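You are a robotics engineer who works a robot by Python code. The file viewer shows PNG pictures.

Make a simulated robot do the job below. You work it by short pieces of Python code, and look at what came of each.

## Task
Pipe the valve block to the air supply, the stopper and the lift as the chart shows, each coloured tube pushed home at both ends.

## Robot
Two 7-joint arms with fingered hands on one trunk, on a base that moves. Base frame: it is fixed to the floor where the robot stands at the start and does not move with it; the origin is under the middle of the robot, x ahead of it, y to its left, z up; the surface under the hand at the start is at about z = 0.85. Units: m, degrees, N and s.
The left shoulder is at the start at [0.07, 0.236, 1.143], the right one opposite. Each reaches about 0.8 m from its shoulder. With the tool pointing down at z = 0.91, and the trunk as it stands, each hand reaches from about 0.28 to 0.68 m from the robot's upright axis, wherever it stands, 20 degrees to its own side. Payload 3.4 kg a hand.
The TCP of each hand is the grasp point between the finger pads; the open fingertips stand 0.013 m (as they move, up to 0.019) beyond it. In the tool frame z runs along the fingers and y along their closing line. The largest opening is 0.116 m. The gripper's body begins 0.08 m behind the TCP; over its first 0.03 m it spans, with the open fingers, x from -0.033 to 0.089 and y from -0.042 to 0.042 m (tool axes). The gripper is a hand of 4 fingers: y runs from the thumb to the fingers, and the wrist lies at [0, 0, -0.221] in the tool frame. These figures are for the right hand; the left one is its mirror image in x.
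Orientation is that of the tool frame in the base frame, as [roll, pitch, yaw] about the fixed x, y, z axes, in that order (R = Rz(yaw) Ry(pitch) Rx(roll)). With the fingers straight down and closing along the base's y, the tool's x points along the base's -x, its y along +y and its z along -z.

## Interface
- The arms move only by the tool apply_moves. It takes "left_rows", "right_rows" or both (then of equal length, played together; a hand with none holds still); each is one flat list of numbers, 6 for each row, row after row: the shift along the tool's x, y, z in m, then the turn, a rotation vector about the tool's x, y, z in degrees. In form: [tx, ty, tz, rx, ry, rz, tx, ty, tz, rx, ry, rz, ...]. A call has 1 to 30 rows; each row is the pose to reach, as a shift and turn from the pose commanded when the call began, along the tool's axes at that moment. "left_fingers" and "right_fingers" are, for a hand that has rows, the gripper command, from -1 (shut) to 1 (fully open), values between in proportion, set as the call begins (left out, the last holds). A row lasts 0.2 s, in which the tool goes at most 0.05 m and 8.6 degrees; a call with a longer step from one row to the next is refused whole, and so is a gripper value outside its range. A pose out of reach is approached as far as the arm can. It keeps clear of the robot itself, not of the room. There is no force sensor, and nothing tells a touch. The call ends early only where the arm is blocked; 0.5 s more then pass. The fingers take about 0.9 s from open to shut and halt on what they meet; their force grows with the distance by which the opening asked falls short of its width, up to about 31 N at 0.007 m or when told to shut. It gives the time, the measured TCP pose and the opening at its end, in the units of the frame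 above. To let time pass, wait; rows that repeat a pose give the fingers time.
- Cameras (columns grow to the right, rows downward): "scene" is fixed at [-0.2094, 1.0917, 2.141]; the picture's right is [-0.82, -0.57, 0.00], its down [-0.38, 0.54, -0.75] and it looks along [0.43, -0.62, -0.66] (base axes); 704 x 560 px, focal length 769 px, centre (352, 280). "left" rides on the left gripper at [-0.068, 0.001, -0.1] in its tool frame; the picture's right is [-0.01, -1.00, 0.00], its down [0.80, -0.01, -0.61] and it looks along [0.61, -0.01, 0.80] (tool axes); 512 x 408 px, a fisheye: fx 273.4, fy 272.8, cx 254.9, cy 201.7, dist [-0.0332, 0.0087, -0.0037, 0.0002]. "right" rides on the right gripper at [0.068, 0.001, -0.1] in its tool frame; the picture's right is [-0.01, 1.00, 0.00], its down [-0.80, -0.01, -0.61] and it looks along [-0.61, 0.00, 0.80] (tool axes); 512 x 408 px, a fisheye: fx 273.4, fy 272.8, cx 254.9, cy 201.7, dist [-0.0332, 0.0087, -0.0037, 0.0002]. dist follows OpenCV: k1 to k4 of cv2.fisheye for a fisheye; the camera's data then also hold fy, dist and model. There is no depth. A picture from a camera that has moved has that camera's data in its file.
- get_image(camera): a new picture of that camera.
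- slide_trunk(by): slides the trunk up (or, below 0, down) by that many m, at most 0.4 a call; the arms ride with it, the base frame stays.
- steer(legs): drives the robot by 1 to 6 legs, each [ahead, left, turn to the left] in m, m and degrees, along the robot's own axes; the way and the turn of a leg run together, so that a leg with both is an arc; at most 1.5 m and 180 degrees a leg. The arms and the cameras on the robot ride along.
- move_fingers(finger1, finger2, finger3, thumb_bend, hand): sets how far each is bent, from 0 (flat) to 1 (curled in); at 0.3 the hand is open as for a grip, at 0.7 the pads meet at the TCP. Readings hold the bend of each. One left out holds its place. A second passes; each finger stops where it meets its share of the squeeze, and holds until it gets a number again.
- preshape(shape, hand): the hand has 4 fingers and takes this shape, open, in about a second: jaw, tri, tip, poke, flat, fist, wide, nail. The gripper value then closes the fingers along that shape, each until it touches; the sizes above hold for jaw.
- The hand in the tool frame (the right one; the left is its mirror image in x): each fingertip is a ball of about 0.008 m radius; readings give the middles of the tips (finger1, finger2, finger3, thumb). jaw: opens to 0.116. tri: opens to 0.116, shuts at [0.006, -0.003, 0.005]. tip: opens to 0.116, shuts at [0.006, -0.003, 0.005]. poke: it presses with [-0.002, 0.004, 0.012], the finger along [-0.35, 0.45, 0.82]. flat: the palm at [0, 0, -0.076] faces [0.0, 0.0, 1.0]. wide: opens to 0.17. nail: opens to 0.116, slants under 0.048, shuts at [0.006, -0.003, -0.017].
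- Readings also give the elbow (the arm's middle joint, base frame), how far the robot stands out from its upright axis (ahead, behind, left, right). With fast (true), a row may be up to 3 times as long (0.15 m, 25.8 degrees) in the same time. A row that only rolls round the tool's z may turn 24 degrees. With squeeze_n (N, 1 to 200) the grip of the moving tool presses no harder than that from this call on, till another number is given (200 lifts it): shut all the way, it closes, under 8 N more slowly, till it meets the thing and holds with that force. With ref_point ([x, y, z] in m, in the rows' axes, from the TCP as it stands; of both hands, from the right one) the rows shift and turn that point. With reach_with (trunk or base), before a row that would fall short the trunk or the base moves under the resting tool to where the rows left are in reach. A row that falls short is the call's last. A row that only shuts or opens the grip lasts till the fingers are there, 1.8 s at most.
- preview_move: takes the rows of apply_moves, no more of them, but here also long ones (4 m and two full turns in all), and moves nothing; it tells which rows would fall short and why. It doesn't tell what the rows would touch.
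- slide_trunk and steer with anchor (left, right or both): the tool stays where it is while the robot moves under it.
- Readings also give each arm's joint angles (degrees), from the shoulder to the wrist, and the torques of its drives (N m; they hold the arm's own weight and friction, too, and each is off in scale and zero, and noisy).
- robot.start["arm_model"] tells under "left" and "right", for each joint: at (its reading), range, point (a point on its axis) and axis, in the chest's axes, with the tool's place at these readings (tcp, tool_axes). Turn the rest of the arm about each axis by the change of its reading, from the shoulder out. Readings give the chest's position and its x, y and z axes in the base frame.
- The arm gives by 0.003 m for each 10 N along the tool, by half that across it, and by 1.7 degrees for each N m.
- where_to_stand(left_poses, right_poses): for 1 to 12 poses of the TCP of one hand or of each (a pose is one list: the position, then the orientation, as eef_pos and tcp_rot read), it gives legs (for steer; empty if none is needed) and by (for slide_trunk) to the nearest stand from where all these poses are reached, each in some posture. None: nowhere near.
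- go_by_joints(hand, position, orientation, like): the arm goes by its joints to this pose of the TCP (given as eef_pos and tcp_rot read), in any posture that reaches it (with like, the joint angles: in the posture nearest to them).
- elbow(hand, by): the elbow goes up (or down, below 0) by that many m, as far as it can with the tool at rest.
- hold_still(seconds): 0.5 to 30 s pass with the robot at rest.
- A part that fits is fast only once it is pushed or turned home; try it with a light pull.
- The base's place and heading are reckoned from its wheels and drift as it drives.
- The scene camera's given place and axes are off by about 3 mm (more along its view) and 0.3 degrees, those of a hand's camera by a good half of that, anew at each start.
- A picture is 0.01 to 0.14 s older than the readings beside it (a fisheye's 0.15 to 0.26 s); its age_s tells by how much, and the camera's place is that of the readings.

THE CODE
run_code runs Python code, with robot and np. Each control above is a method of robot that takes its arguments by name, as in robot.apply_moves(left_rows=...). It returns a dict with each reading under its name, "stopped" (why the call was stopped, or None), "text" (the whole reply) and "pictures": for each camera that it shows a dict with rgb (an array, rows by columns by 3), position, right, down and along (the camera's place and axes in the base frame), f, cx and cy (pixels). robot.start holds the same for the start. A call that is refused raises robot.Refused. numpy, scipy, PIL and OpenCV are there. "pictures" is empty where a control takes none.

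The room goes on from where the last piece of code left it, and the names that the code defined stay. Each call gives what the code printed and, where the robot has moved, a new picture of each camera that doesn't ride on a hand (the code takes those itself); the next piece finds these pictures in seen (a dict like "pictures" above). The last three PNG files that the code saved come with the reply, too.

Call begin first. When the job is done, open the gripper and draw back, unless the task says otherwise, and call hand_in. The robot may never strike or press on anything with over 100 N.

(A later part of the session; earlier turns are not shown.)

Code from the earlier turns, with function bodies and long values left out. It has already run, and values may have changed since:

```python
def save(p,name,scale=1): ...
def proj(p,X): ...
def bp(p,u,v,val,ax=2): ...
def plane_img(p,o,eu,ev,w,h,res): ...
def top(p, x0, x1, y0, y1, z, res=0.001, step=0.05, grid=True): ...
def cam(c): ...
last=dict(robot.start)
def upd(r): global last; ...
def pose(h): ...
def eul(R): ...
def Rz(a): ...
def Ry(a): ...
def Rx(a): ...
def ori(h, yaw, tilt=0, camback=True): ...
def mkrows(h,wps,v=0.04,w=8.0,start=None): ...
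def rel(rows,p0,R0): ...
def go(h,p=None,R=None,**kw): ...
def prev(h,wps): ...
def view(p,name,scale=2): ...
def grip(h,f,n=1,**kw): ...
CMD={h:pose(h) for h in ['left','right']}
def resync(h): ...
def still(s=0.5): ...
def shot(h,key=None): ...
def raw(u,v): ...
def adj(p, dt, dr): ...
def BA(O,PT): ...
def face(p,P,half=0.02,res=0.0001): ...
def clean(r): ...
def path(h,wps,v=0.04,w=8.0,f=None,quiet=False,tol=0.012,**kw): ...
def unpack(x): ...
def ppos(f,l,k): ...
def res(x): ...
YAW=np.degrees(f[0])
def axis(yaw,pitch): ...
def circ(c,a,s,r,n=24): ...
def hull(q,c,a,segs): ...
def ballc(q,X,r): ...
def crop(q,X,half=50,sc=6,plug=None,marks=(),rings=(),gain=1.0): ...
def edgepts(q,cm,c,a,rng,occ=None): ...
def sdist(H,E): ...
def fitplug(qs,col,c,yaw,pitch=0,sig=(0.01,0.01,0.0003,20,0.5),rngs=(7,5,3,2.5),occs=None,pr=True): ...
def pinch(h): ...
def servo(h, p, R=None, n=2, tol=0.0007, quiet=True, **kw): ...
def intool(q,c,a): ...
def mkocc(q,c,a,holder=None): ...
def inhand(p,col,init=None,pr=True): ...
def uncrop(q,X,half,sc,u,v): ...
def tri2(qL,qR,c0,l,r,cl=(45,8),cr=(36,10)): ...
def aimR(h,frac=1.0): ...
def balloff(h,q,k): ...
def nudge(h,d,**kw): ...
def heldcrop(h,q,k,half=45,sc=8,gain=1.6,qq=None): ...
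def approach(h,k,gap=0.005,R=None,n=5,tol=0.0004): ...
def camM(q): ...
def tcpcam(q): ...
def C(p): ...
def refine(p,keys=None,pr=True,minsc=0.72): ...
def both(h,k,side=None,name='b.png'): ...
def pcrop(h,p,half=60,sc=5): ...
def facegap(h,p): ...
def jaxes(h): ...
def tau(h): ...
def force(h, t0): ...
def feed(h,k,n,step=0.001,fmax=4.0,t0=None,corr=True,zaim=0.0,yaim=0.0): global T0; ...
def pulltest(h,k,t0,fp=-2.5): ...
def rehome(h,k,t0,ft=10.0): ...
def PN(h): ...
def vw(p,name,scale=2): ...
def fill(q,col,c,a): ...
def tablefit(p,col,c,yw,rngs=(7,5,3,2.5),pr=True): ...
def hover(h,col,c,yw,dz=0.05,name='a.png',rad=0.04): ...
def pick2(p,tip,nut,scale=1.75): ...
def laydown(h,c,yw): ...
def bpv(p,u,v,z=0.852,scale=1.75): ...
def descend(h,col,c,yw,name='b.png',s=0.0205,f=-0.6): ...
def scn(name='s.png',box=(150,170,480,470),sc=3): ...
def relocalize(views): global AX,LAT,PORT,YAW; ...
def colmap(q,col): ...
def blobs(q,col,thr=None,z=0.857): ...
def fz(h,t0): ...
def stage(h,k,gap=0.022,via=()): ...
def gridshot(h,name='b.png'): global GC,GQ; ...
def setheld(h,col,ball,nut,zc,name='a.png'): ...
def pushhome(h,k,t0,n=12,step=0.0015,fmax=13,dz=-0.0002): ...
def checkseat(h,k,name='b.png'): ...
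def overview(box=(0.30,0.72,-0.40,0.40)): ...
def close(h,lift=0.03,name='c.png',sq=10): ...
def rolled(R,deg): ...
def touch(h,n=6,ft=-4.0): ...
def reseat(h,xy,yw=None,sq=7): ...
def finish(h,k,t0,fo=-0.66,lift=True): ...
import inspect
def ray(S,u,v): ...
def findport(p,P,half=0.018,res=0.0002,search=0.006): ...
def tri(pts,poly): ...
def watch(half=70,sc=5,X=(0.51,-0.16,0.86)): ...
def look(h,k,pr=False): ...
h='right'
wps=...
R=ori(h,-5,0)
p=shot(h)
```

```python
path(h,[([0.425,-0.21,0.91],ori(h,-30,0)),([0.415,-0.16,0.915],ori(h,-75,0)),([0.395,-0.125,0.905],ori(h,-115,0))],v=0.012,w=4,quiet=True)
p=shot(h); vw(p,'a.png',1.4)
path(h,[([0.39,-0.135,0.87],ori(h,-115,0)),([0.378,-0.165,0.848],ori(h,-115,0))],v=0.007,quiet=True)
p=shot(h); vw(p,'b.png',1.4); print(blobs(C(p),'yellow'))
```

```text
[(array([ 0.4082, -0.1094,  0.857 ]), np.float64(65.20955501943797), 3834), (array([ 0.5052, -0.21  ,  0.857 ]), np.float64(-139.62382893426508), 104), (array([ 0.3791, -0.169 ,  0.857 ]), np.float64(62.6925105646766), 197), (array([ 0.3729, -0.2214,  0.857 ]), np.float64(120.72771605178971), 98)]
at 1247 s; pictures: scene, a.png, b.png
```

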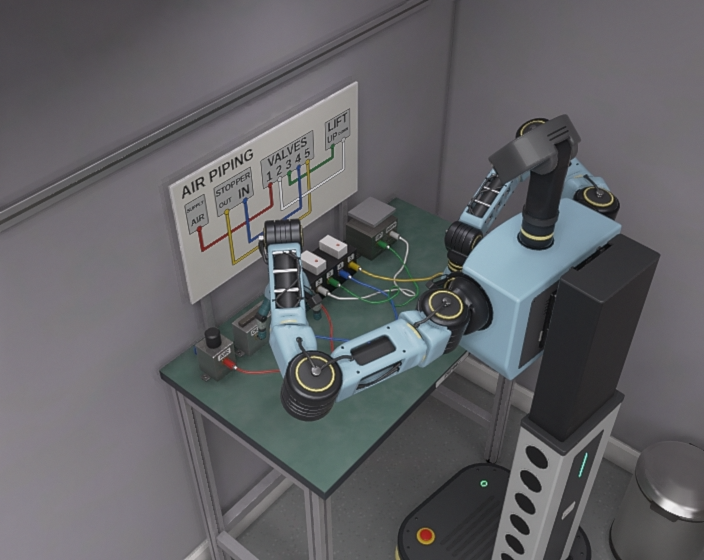

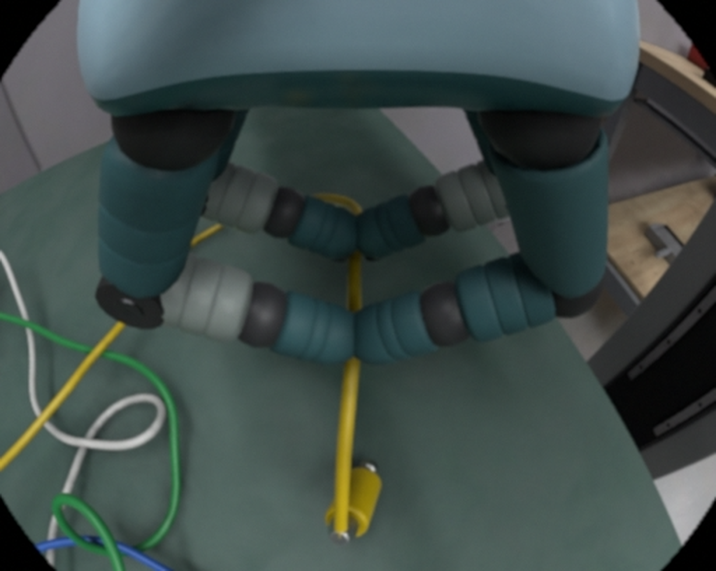

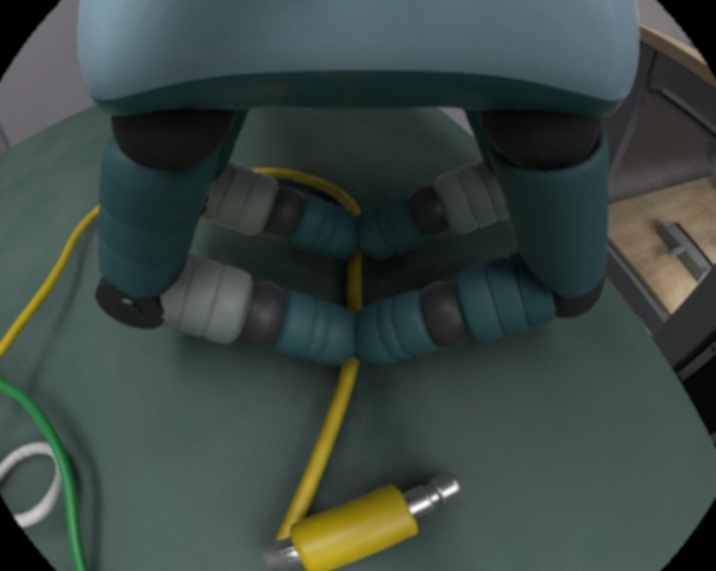

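```python
R=ori(h,-115,0)
path(h,[([0.385,-0.15,0.90],R),([0.405,-0.095,0.945],R)],v=0.01,quiet=True); still(1.0)
p=shot(h); ims=[np.ascontiguousarray(p['rgb'][::-1,::-1])]
for X in ([0.403,-0.10,0.925],[0.395,-0.118,0.91],[0.387,-0.138,0.89]):
    go(h,X,R,v=0.006,quiet=True); p=shot(h); ims.append(np.ascontiguousarray(p['rgb'][::-1,::-1]))
save(np.vstack([np.hstack(ims[:2]),np.hstack(ims[2:])]),'a.png',1.4)
```

```text
at 1258 s; pictures: scene, a.png
```

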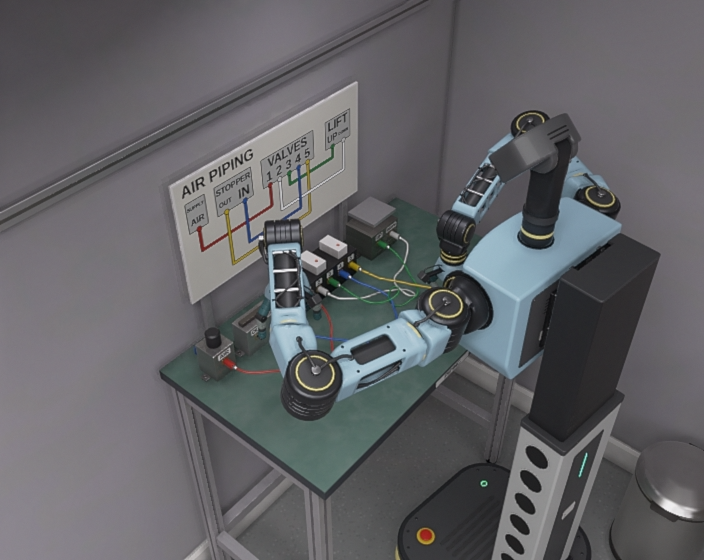

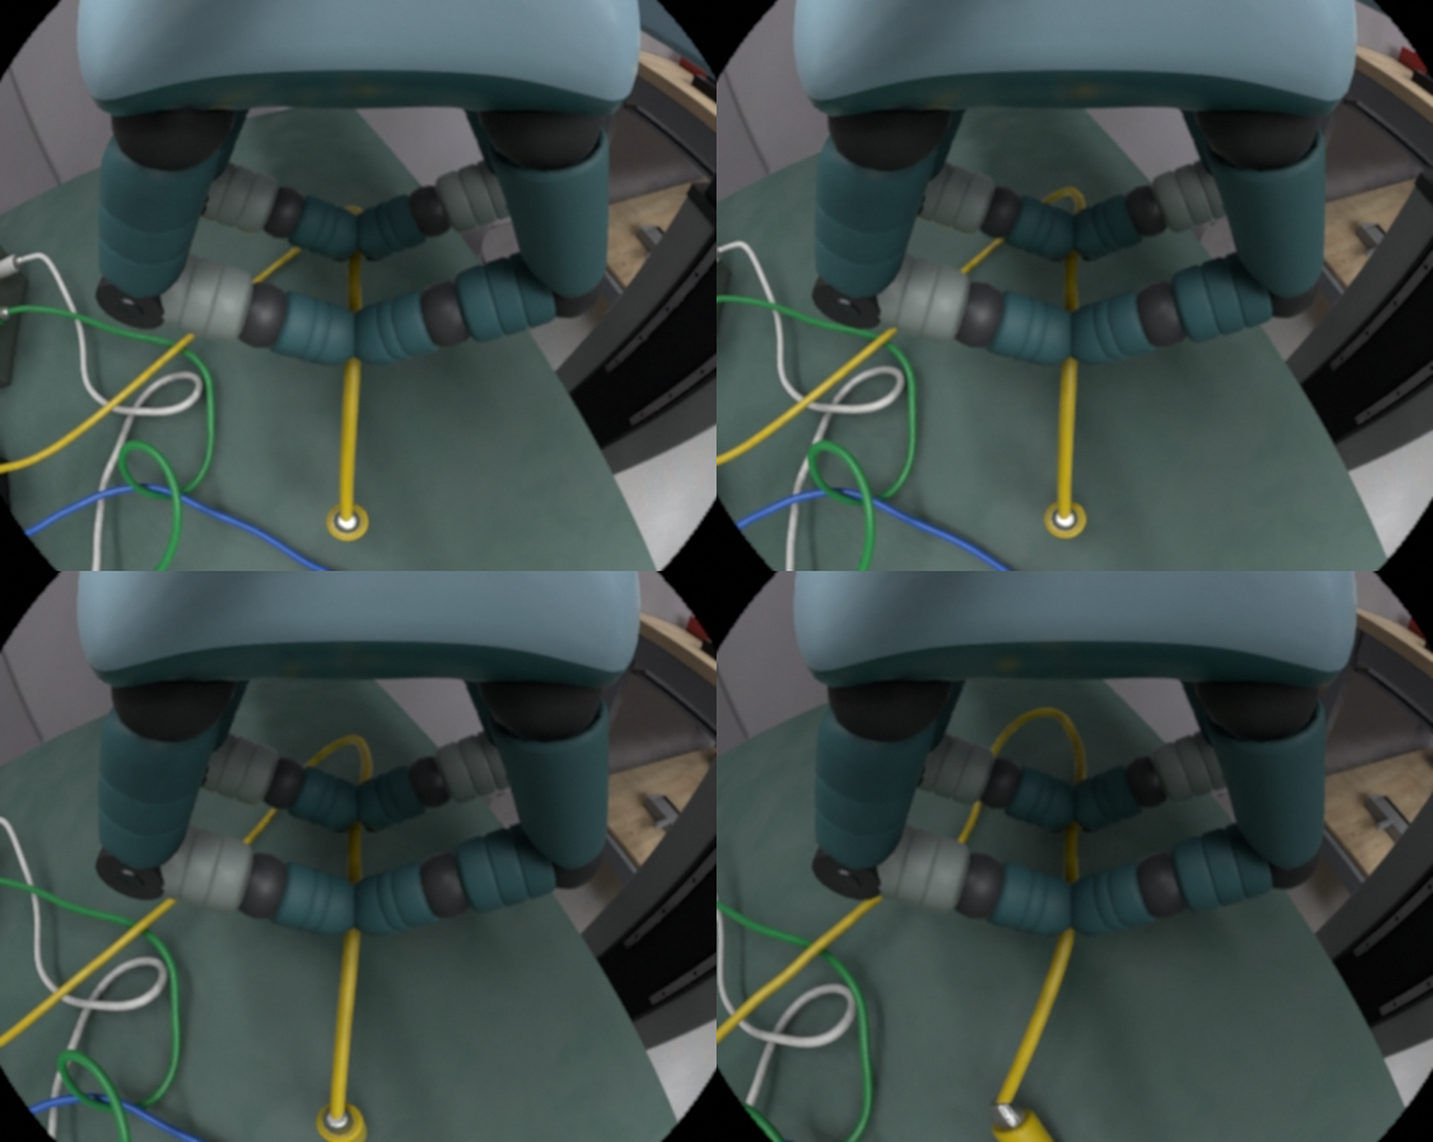

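```python
path(h,[([0.38,-0.16,0.868],R),([0.372,-0.18,0.847],R)],v=0.005,quiet=True)
p=shot(h); vw(p,'a.png',1.2)
grip(h,-0.62); still(1.0)
go(h,[0.375,-0.175,0.90],R,v=0.012,quiet=True)
go(h,[0.41,-0.12,0.97],R,v=0.025,quiet=True)
p=shot(h); vw(p,'b.png',1.75); print(blobs(C(p),'yellow'))
```

```text
[(array([ 0.65  , -0.1235,  0.857 ]), np.float64(-179.96828632715835), 26), (array([ 0.4184, -0.0991,  0.857 ]), np.float64(83.2100416384942), 347), (array([ 0.378 , -0.1585,  0.857 ]), np.float64(63.0570958742172), 9)]
at 1268 s; pictures: scene, a.png, b.png
```

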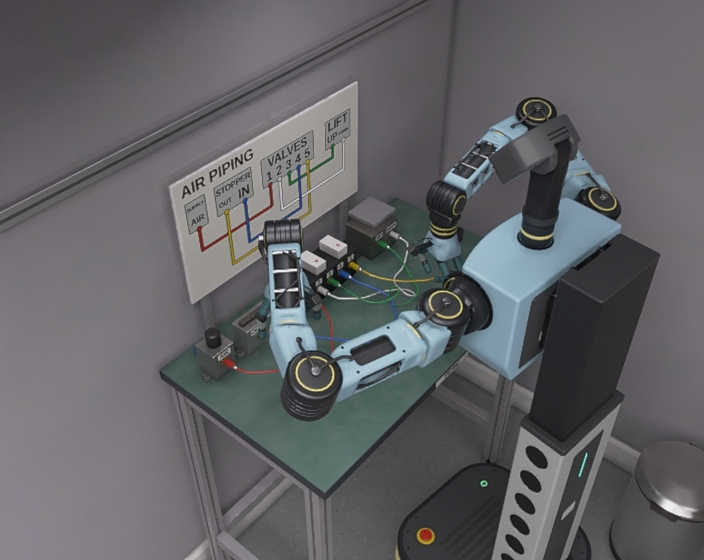

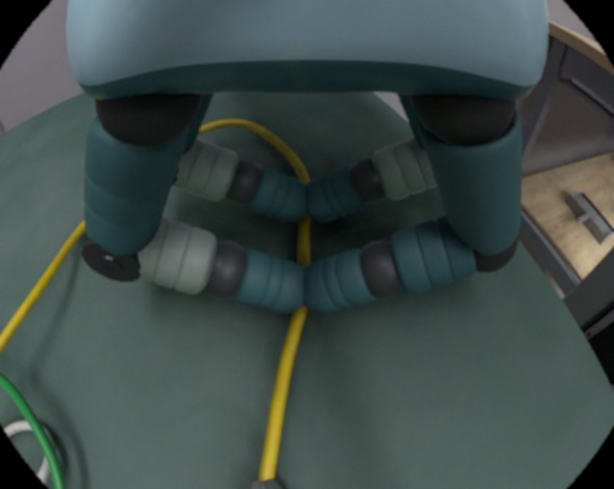

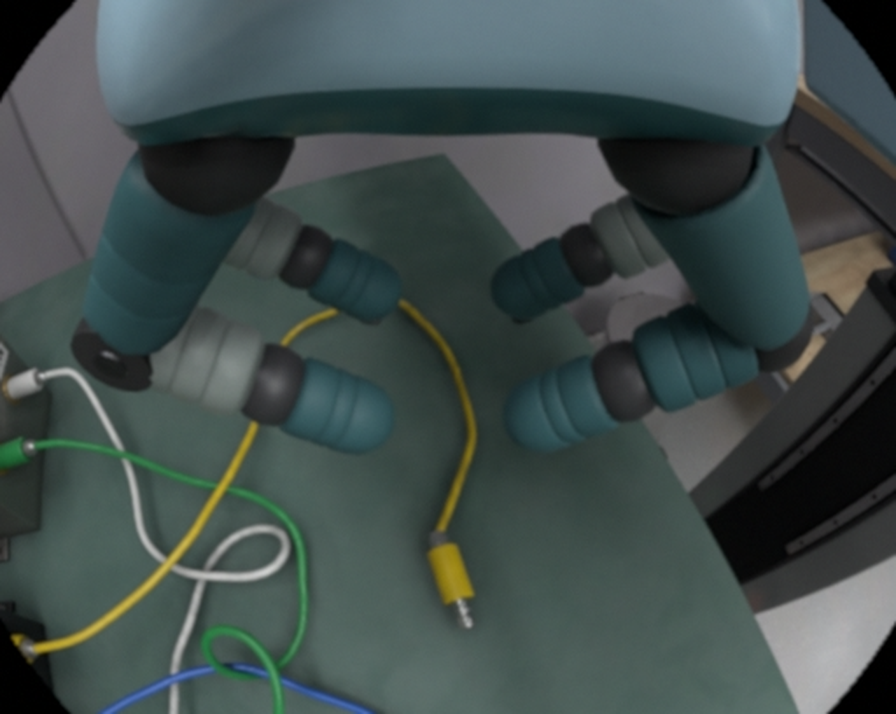

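```python
path('right',[([0.45,-0.2,1.05],ori('right',-80,0)),([0.44,-0.42,1.08],ori('right',-25,0))],v=0.04,quiet=True)
h='left'
path(h,[([0.52,0.05,1.03],ori(h,25,0)),([0.43,-0.09,0.99],ori(h,75,0))],v=0.035,f=-0.35)
c,yw=hover(h,'yellow',(0.4184,-0.0991),83); print(c,yw,last['left_joint angles'])
```

```text
left at [ 0.4284 -0.0901  0.9896] [-179.7   -0.1   75.2] err [-1.6 -0.1 -0.4] [0.2 0.3 0.2] w 0.0382 j [99.2, 18.8, -92.8, 117.8, 97.9, -86.1, 95.8]
fit [ 0.4183 -0.0974  0.857 ] [82.7 -0.2] n [75] bias [0.8] med 0.19px
[ 0.4183 -0.0974  0.857 ] 82.66569499355995 [89.6, 8.1, -102.5, 109.5, 85.6, -78.4, 107.1]
at 1277 s; pictures: scene, a.png
```

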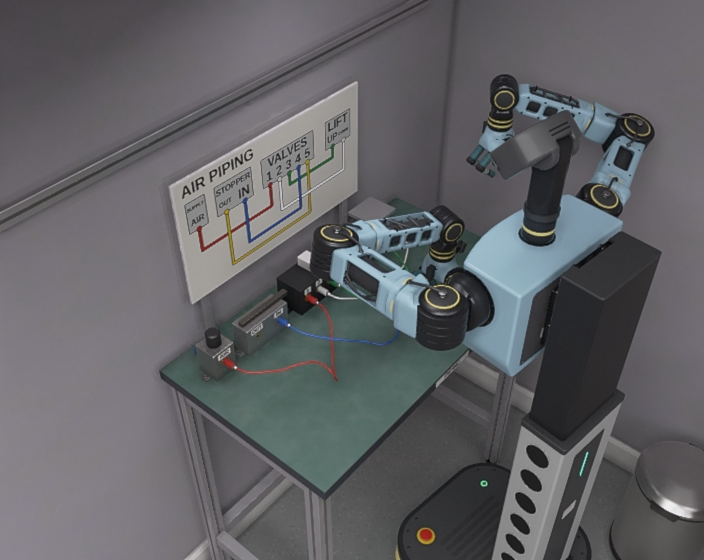

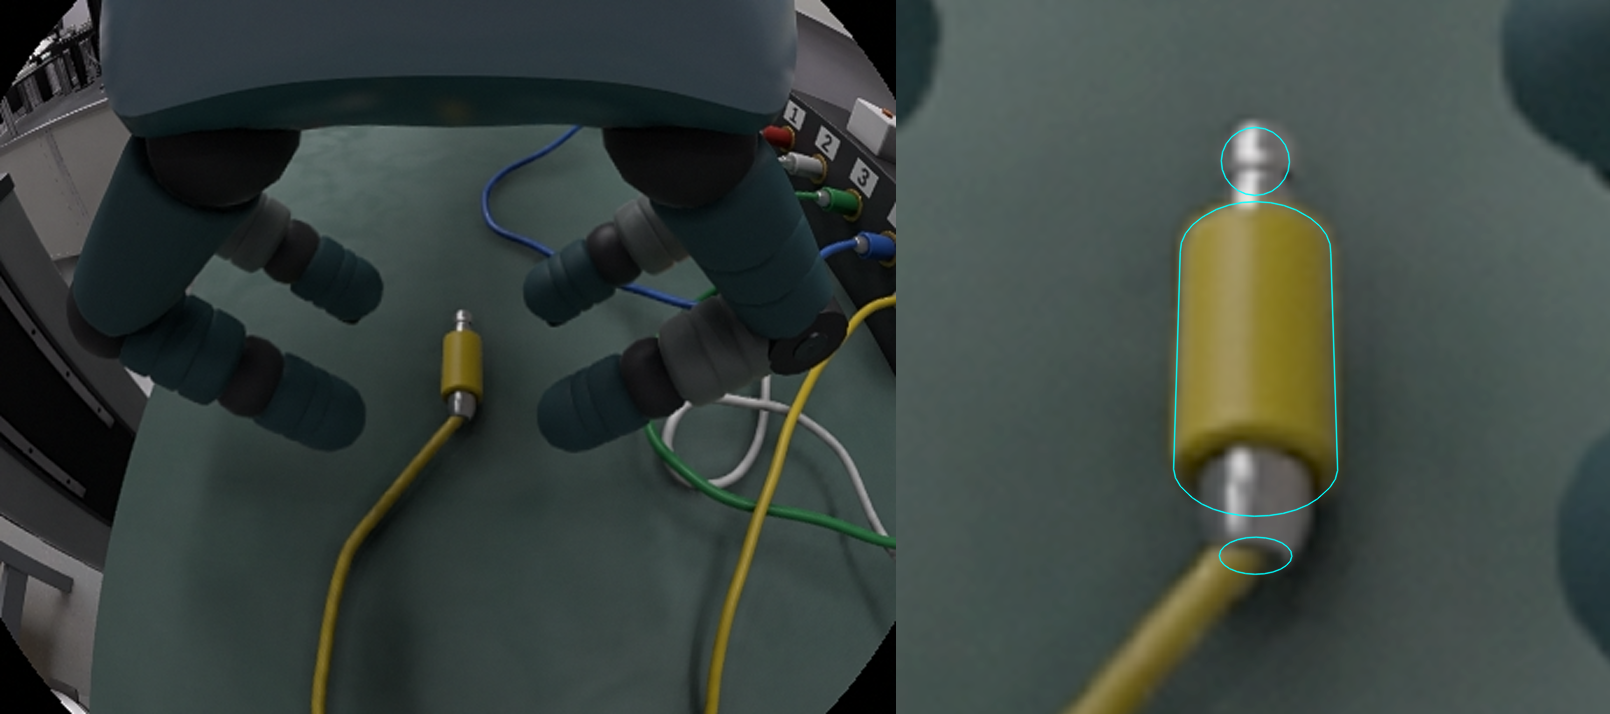

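```python
srcd=inspect.getsource(descend).replace('def descend(h,col,c,yw,','def descend2(h,col,c,yw,dy,').replace('ori(h,yw,0)','ori(h,yw+dy,0)').replace('a=axis(yw,0); T=','a=axis(yw+dy,0); T=').replace('ct[1]-YMID[h]','ct[1]-YMID[h]')
exec(srcd)
c,yw=descend2(h,'yellow',c,yw,-8,s=0.0205,f=-0.4); touch(h)
p=shot(h); save(pcrop(h,p,95,4),'c.png')
```

```text
left servo err [-1.1 -0.7  0.4] cmd-p [ 2.5 -1.1  0.3]
fit [ 0.418  -0.0952  0.8569] [82.7 -1.2] n [90] bias [0.81] med 0.28px
 in tool [ 19.8   1.  -12.5] yaw 0.0 z 0.8433 cmd 0.8444
 in tool [ 20.2  -0.8 -12.8] yaw 0.2 z 0.8438 cmd 0.8439
 in tool [ 20.6  -1.1 -13.2] yaw -0.2 z 0.8433 cmd 0.8433
  z 0.8430 cmd 0.8423 F [-0.6  0.3 -4. ]
at 1286 s; pictures: scene, b.png, c.png
```

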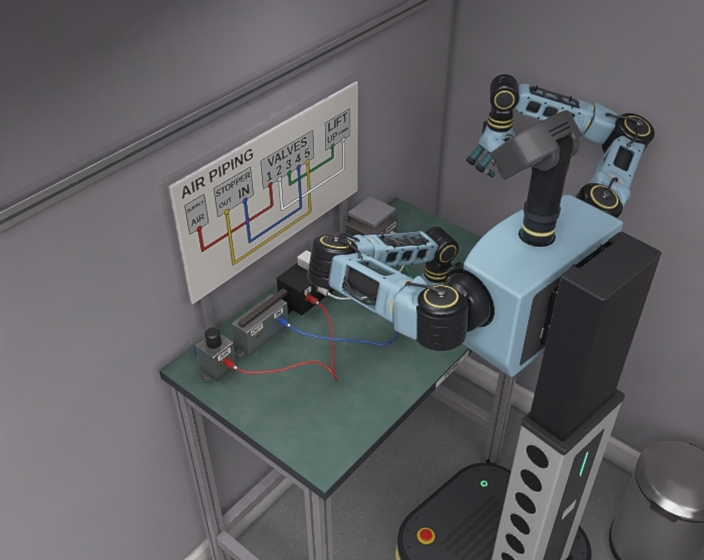

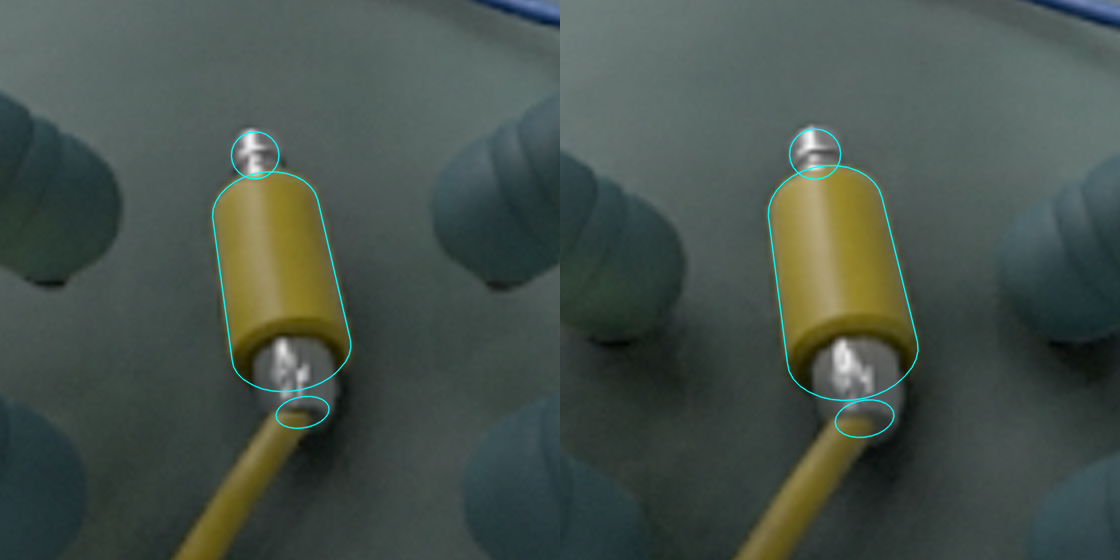

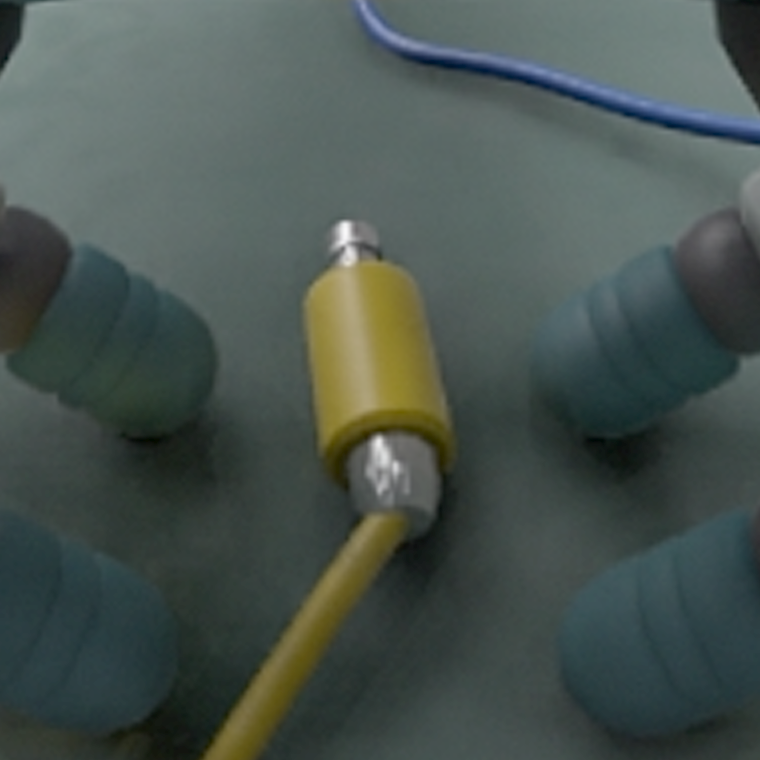

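```python
nudge(h,[0,0,0.0012]); grip(h,-0.66); still(0.5); touch(h,n=7,ft=-4.0)
p=shot(h); save(pcrop(h,p,95,4),'a.png')
p=close(h,lift=0.03,sq=7)
```

```text
z 0.8411 cmd 0.8425 F [-0.   0.   0.5]
  z 0.8418 cmd 0.8415 F [-0.  -0.3 -1.3]
  z 0.8416 cmd 0.8405 F [-0.4 -0.3 -4.9]
[[-0.0191, 0.0075, -0.018], [0.0191, 0.0127, -0.0178], [0.0187, -0.0123, -0.0181], [-0.0194, -0.0056, -0.0174]]
[ 0.0191  0.0127 -0.0178  0.0187 -0.0123 -0.0181]
at 1296 s; pictures: scene, a.png, c.png
```

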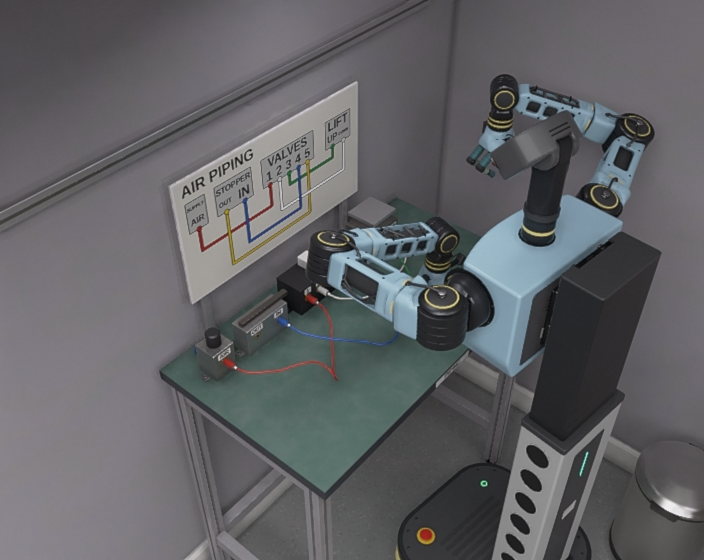

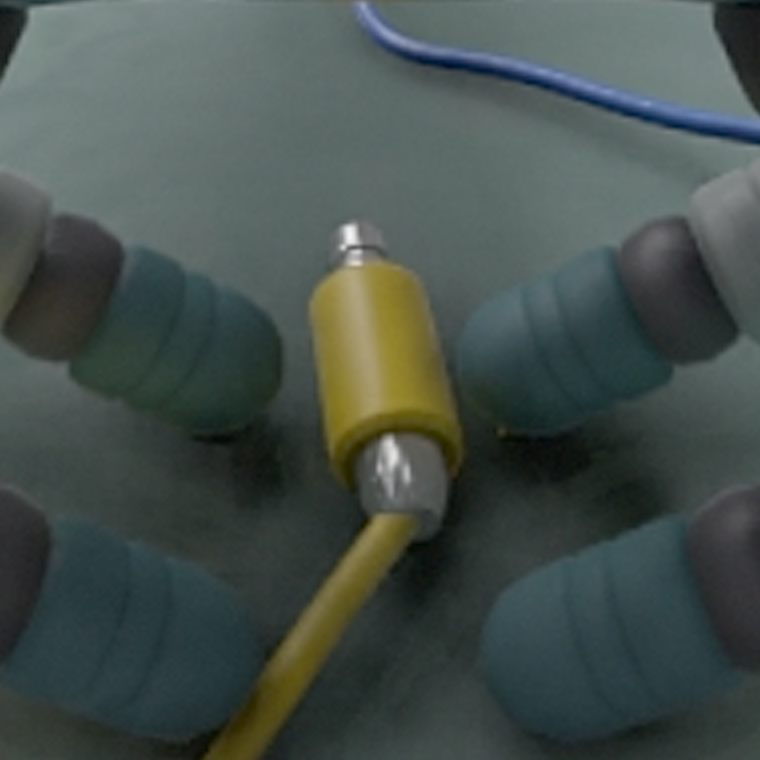

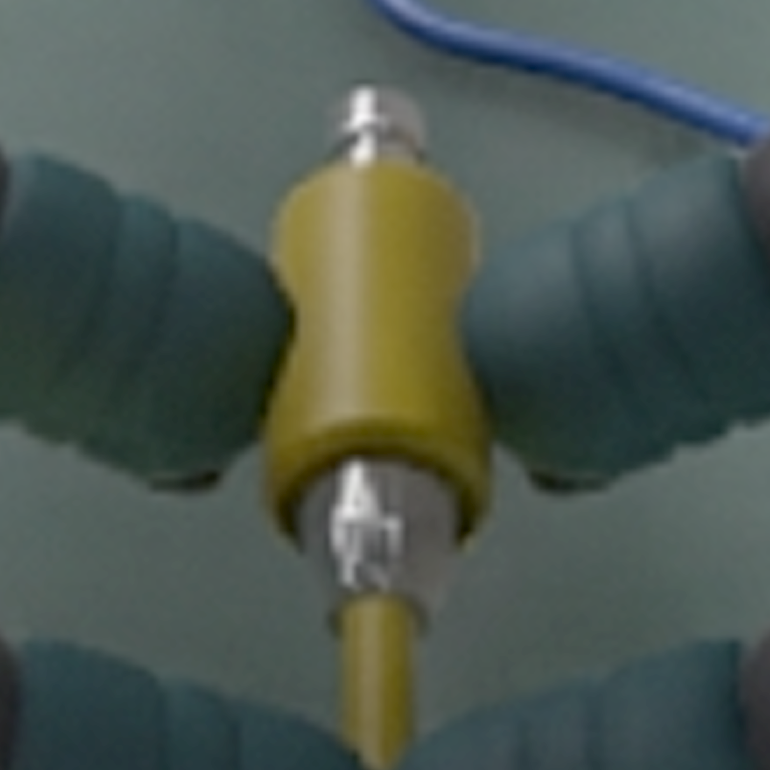

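```python
path(h,[([0.44,-0.09,1.0],ori(h,72,0)),([0.49,0.05,1.05],ori(h,55,0)),([0.55,0.16,1.03],ori(h,25,0))],v=0.03,w=6)
p=shot(h); vw(p,'a.png',1.75); pr_=shot('right'); vw(pr_,'b.png',1.75)
```

```text
left at [0.5482 0.1607 1.0312] [-179.7    0.    24.9] err [-1.8  0.7  1.2] [ 0.3  0.1 -0.1] w 0.001 j [97.8, 71.8, -85.6, 124.4, 98.6, -98.5, 0.5]
at 1302 s; pictures: scene, a.png, b.png
```

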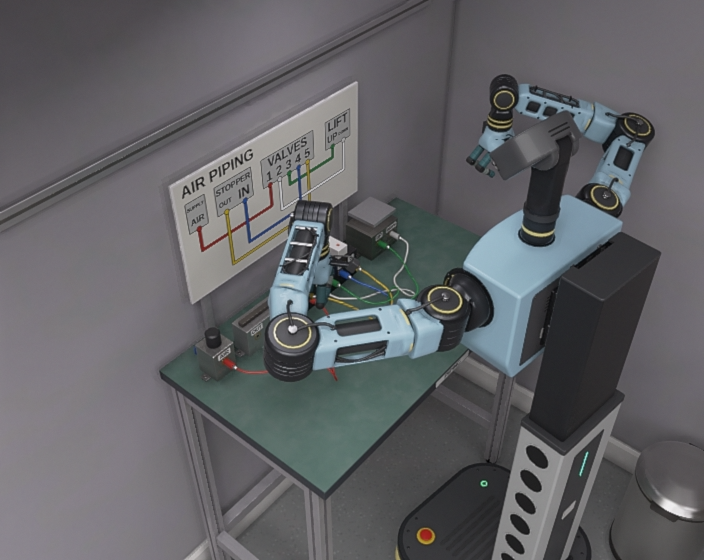

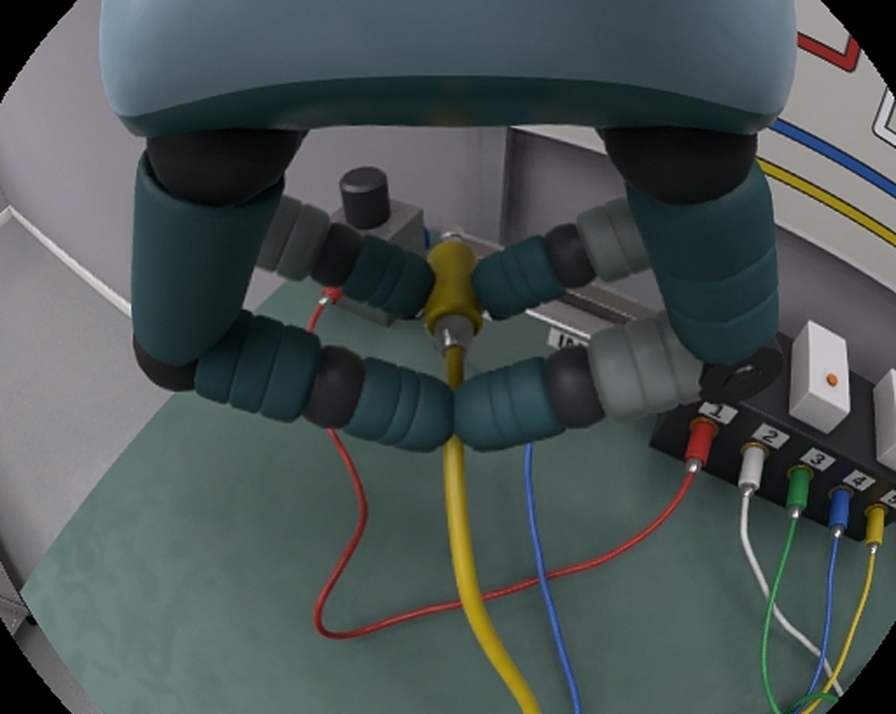

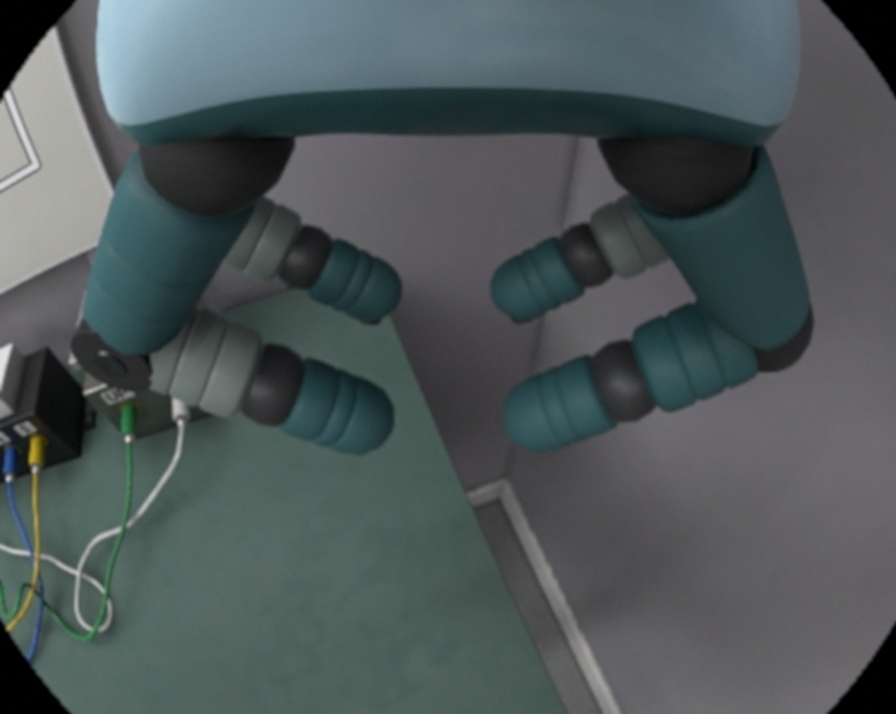

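```python
k='OUT'
p=stage(h,k,via=[([0.605,0.22,0.97],ori(h,YAW,0))]); vw(p,'a.png',1.75)
```

```text
left at [0.6114 0.2231 0.8803] [179.9   0.4  -4.6] err [-2.9  1.5  0.5] [-0.1  0.4  0. ] w 0.0005 j [80.3, 72.5, -94.8, 107.7, 83.0, -77.7, -46.4]
refine left ['OUT'] [-0.16 -0.03  0.01  0.   -0.01  0.  ] [-0. -0.]
[-0.0188  0.0068 -0.0181  0.019   0.0122 -0.0181  0.0187 -0.0123 -0.0181 -0.0194 -0.0056 -0.0174]
at 1305 s; pictures: scene, b.png, a.png
```

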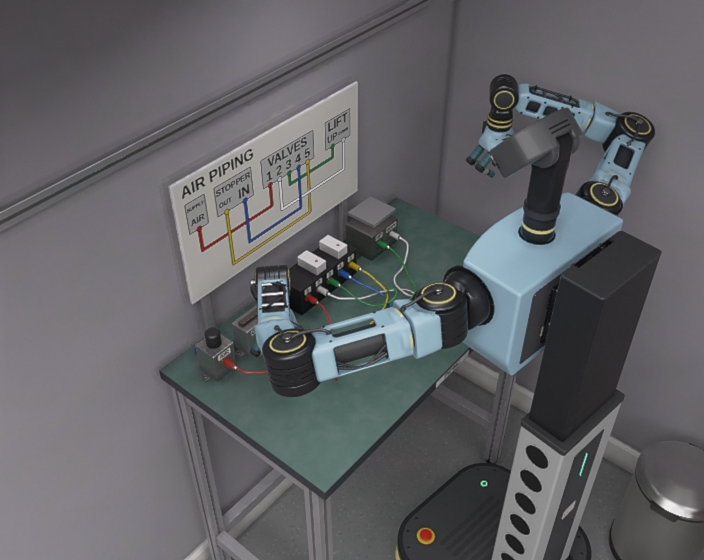

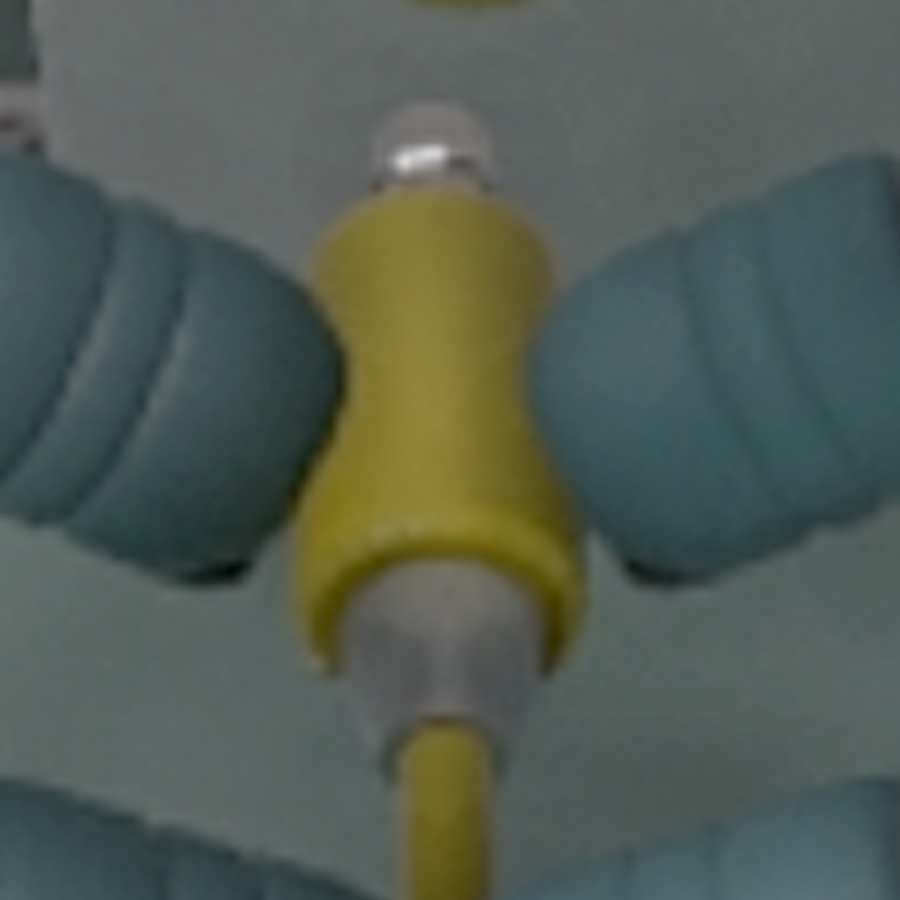

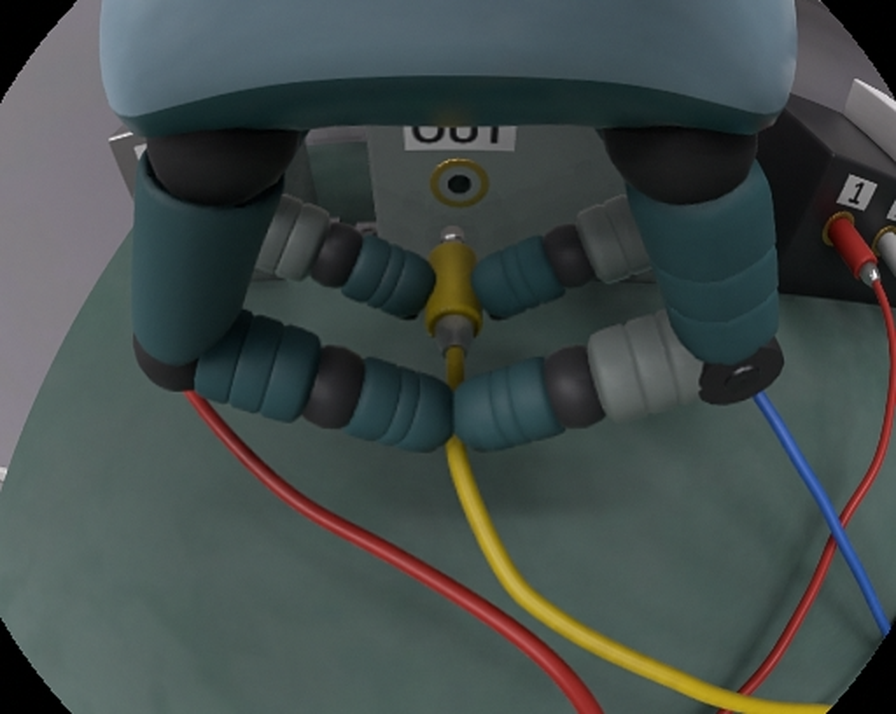

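```python
setheld(h,'yellow',(433,162),(445,744),-0.0148)
Rn=rolled(aimR(h,1.0),-2)
p,q,o=approach(h,k,0.003,Rn,n=5,tol=0.0004)
save(heldcrop(h,q,k,45,8),'c.png')
if abs(o[1])<0.0006 and abs(o[2])<0.0006 and q.get('nports'):
    p,q,o,F=feed(h,k,7,step=0.0014,fmax=3.6,zaim=-0.0001)
    save(heldcrop(h,q,k,45,8),'b.png')
```

```text
centre [20.1 -0.6] yaw, nose-down [-0.9  2.9]
 off [-9.8   2.05 -0.09]
 off [-2.85 -0.85 -0.41]
 off [-2.96 -0.73 -0.55]
 off [-3.6   0.71  0.13]
 off [-3.42 -0.02 -0.61]
at 1311 s; pictures: scene, a.png, c.png
```

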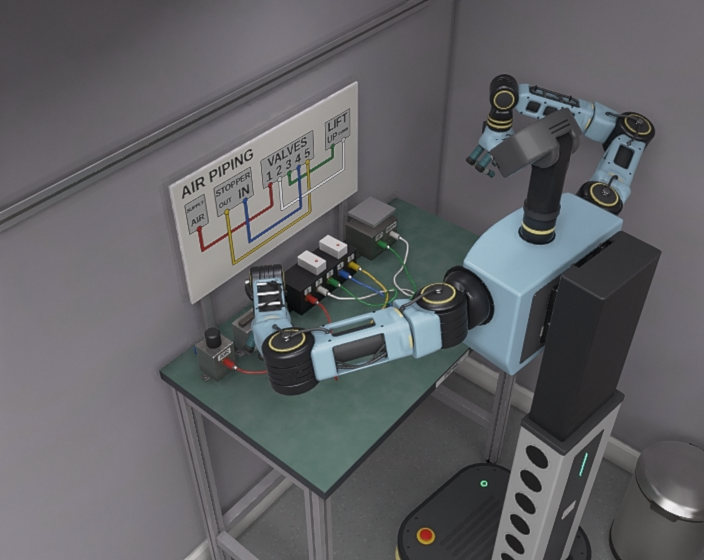

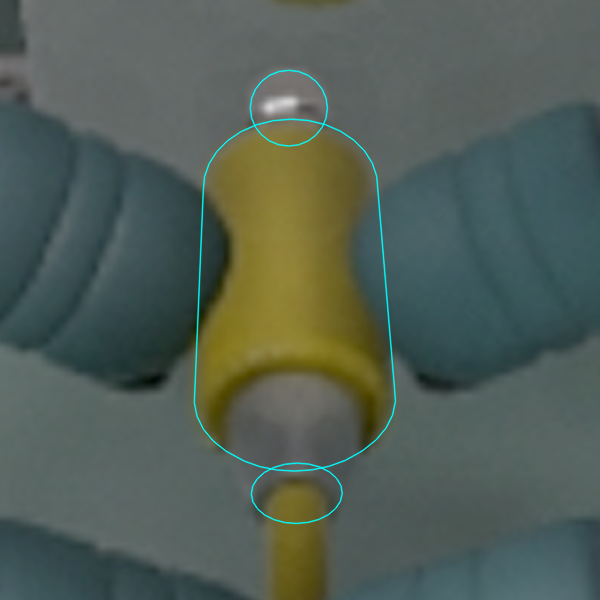

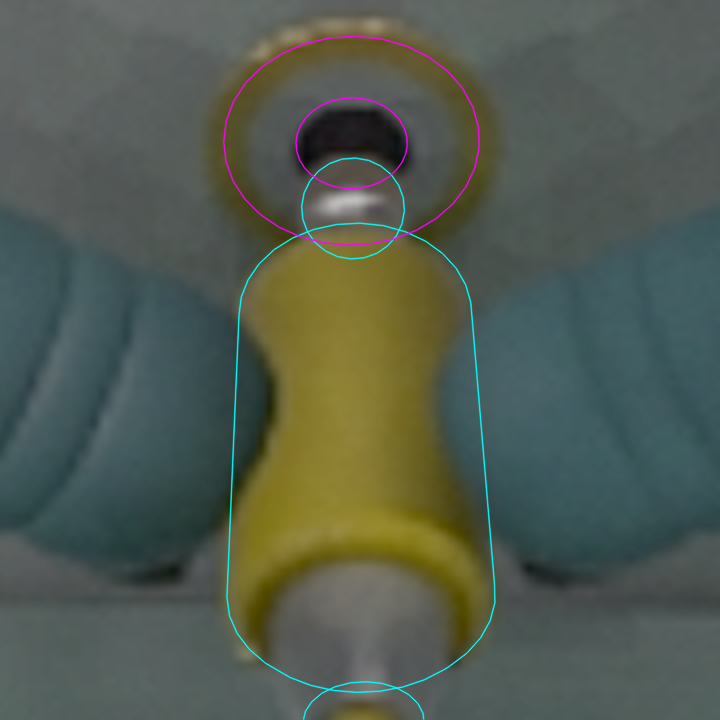

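```python
nudge(h,[0.0005,0,0.0005],v=0.003)
p,q,o,F=feed(h,k,7,step=0.0014,fmax=3.6)
save(heldcrop(h,q,k,45,8),'b.png')
```

```text
off [-0.73 -0.36 -0.07] F [ 0.1 -0.3] ['OUT'] w 24.5
  off [-0.53  0.27  1.25] F [-0.  -0.2] ['OUT'] w 24.5
  off [1.04 0.18 0.34] F [-0.1 -0.2] ['OUT'] w 24.5
  off [ 1.64 -0.06  0.09] F [ 0.1 -0.1] ['OUT'] w 24.5
  off [4.08 0.41 0.02] F [1.7 0.5] ['OUT'] w 24.5
  off [ 4.67  0.52 -0.2 ] F [2.5 0.5] ['OUT'] w 24.5
  off [ 7.17  0.41 -0.67] F [2.1 0.3] ['OUT'] w 24.5
at 1320 s; pictures: scene, b.png
```

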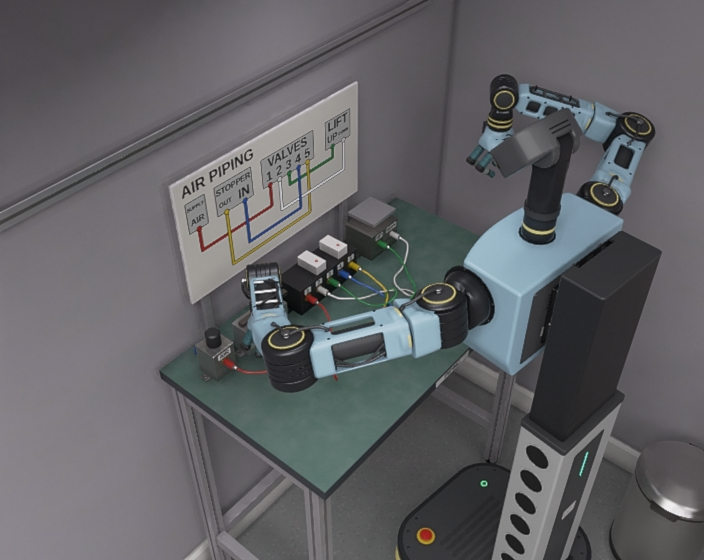

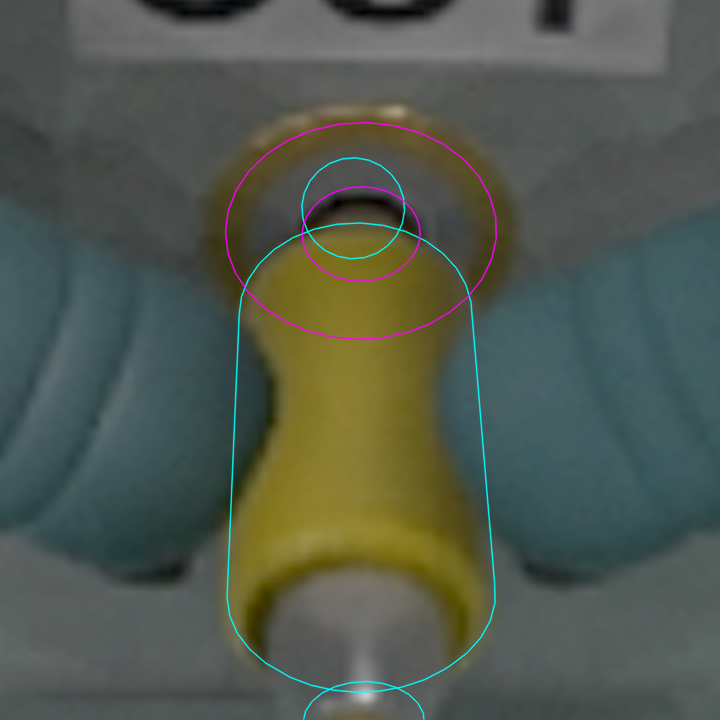

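```python
nudge(h,[0,-0.0002,-0.0002],f=-1,squeeze_n=10)
p,q,o,F=pushhome(h,k,T0)
save(heldcrop(h,q,k,45,8),'b.png')
```

```text
off [ 6.6  -0.16 -0.15] F [ 3.  -0.2] ['OUT'] w 23.2
  off [ 8.09 -0.26 -0.91] F [ 4.7 -0.1] ['OUT'] w 23.4
  off [ 9.48 -0.06 -1.34] F [6.2 0.6] ['OUT'] w 23.4
  off [ 9.54 -0.25 -1.45] F [8.4 0.2] ['OUT'] w 23.4
  off [ 9.98 -0.1  -1.12] F [9.3 0.8] ['OUT'] w 23.4
  off [12.45 -0.01 -0.98] F [8.1 0.5] ['OUT'] w 23.4
  off [14.41 -0.01 -1.08] F [7.5 1. ] ['OUT'] w 23.4
  off [14.83 -0.11 -1.04] F [9.6 0.8] ['OUT'] w 23.4
  off [15.38 -0.25 -1.37] F [11.4 -0.1] ['OUT'] w 23.4
at 1329 s; pictures: scene, b.png
```

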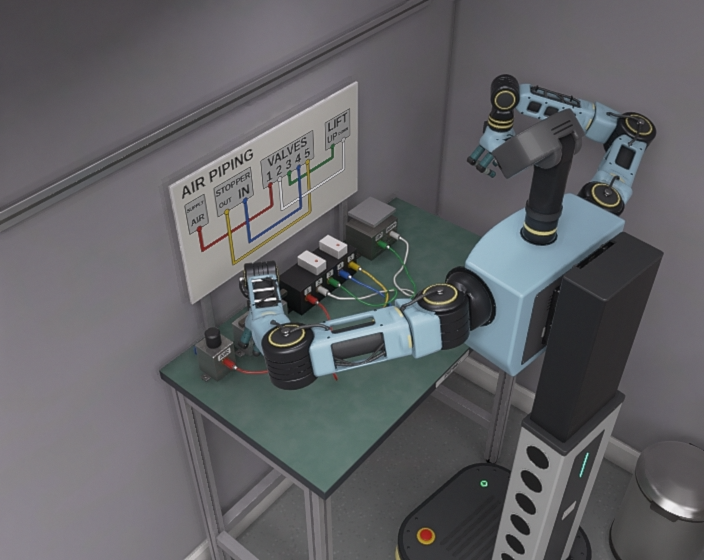

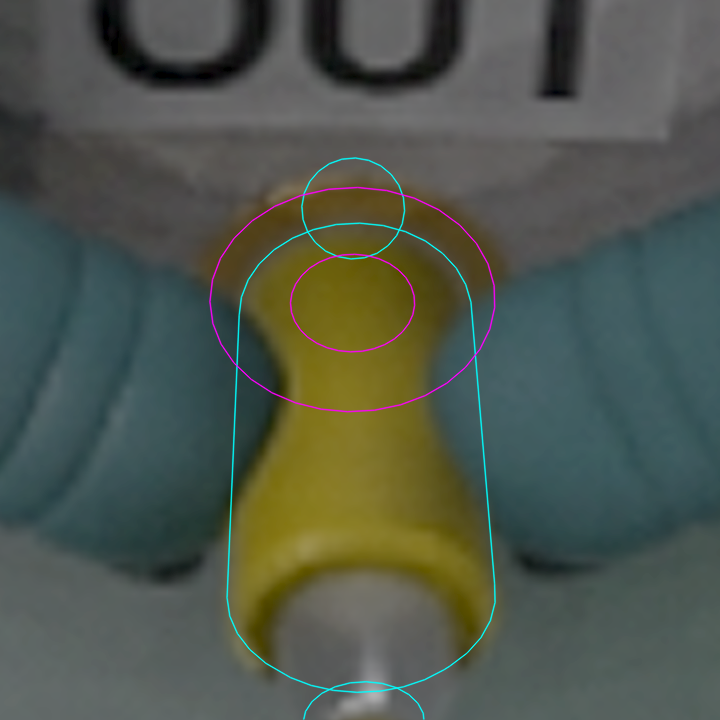

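```python
ok=finish(h,k,T0,fo=-0.64,lift=True); print(ok)
p,q=checkseat(h,k)
```

```text
no ports
  end [15.87 -0.65 -0.71] [13.2  0.8]
  pull [14.4  -0.11 -1.06] F [1.5 0.6]
  pull [14.13 -0.13 -1.09] F [-1.5 -0.3]
  pull [13.02 -0.07 -0.49] F [-3.  -1.2]
  home off [14.51 -0.16 -0.89] F [10.8 -0.5]
  relaxed [14.8  -0.32 -1.54] [-0.1 -0.6]
True
no ports
at 1343 s; pictures: scene, b.png
```

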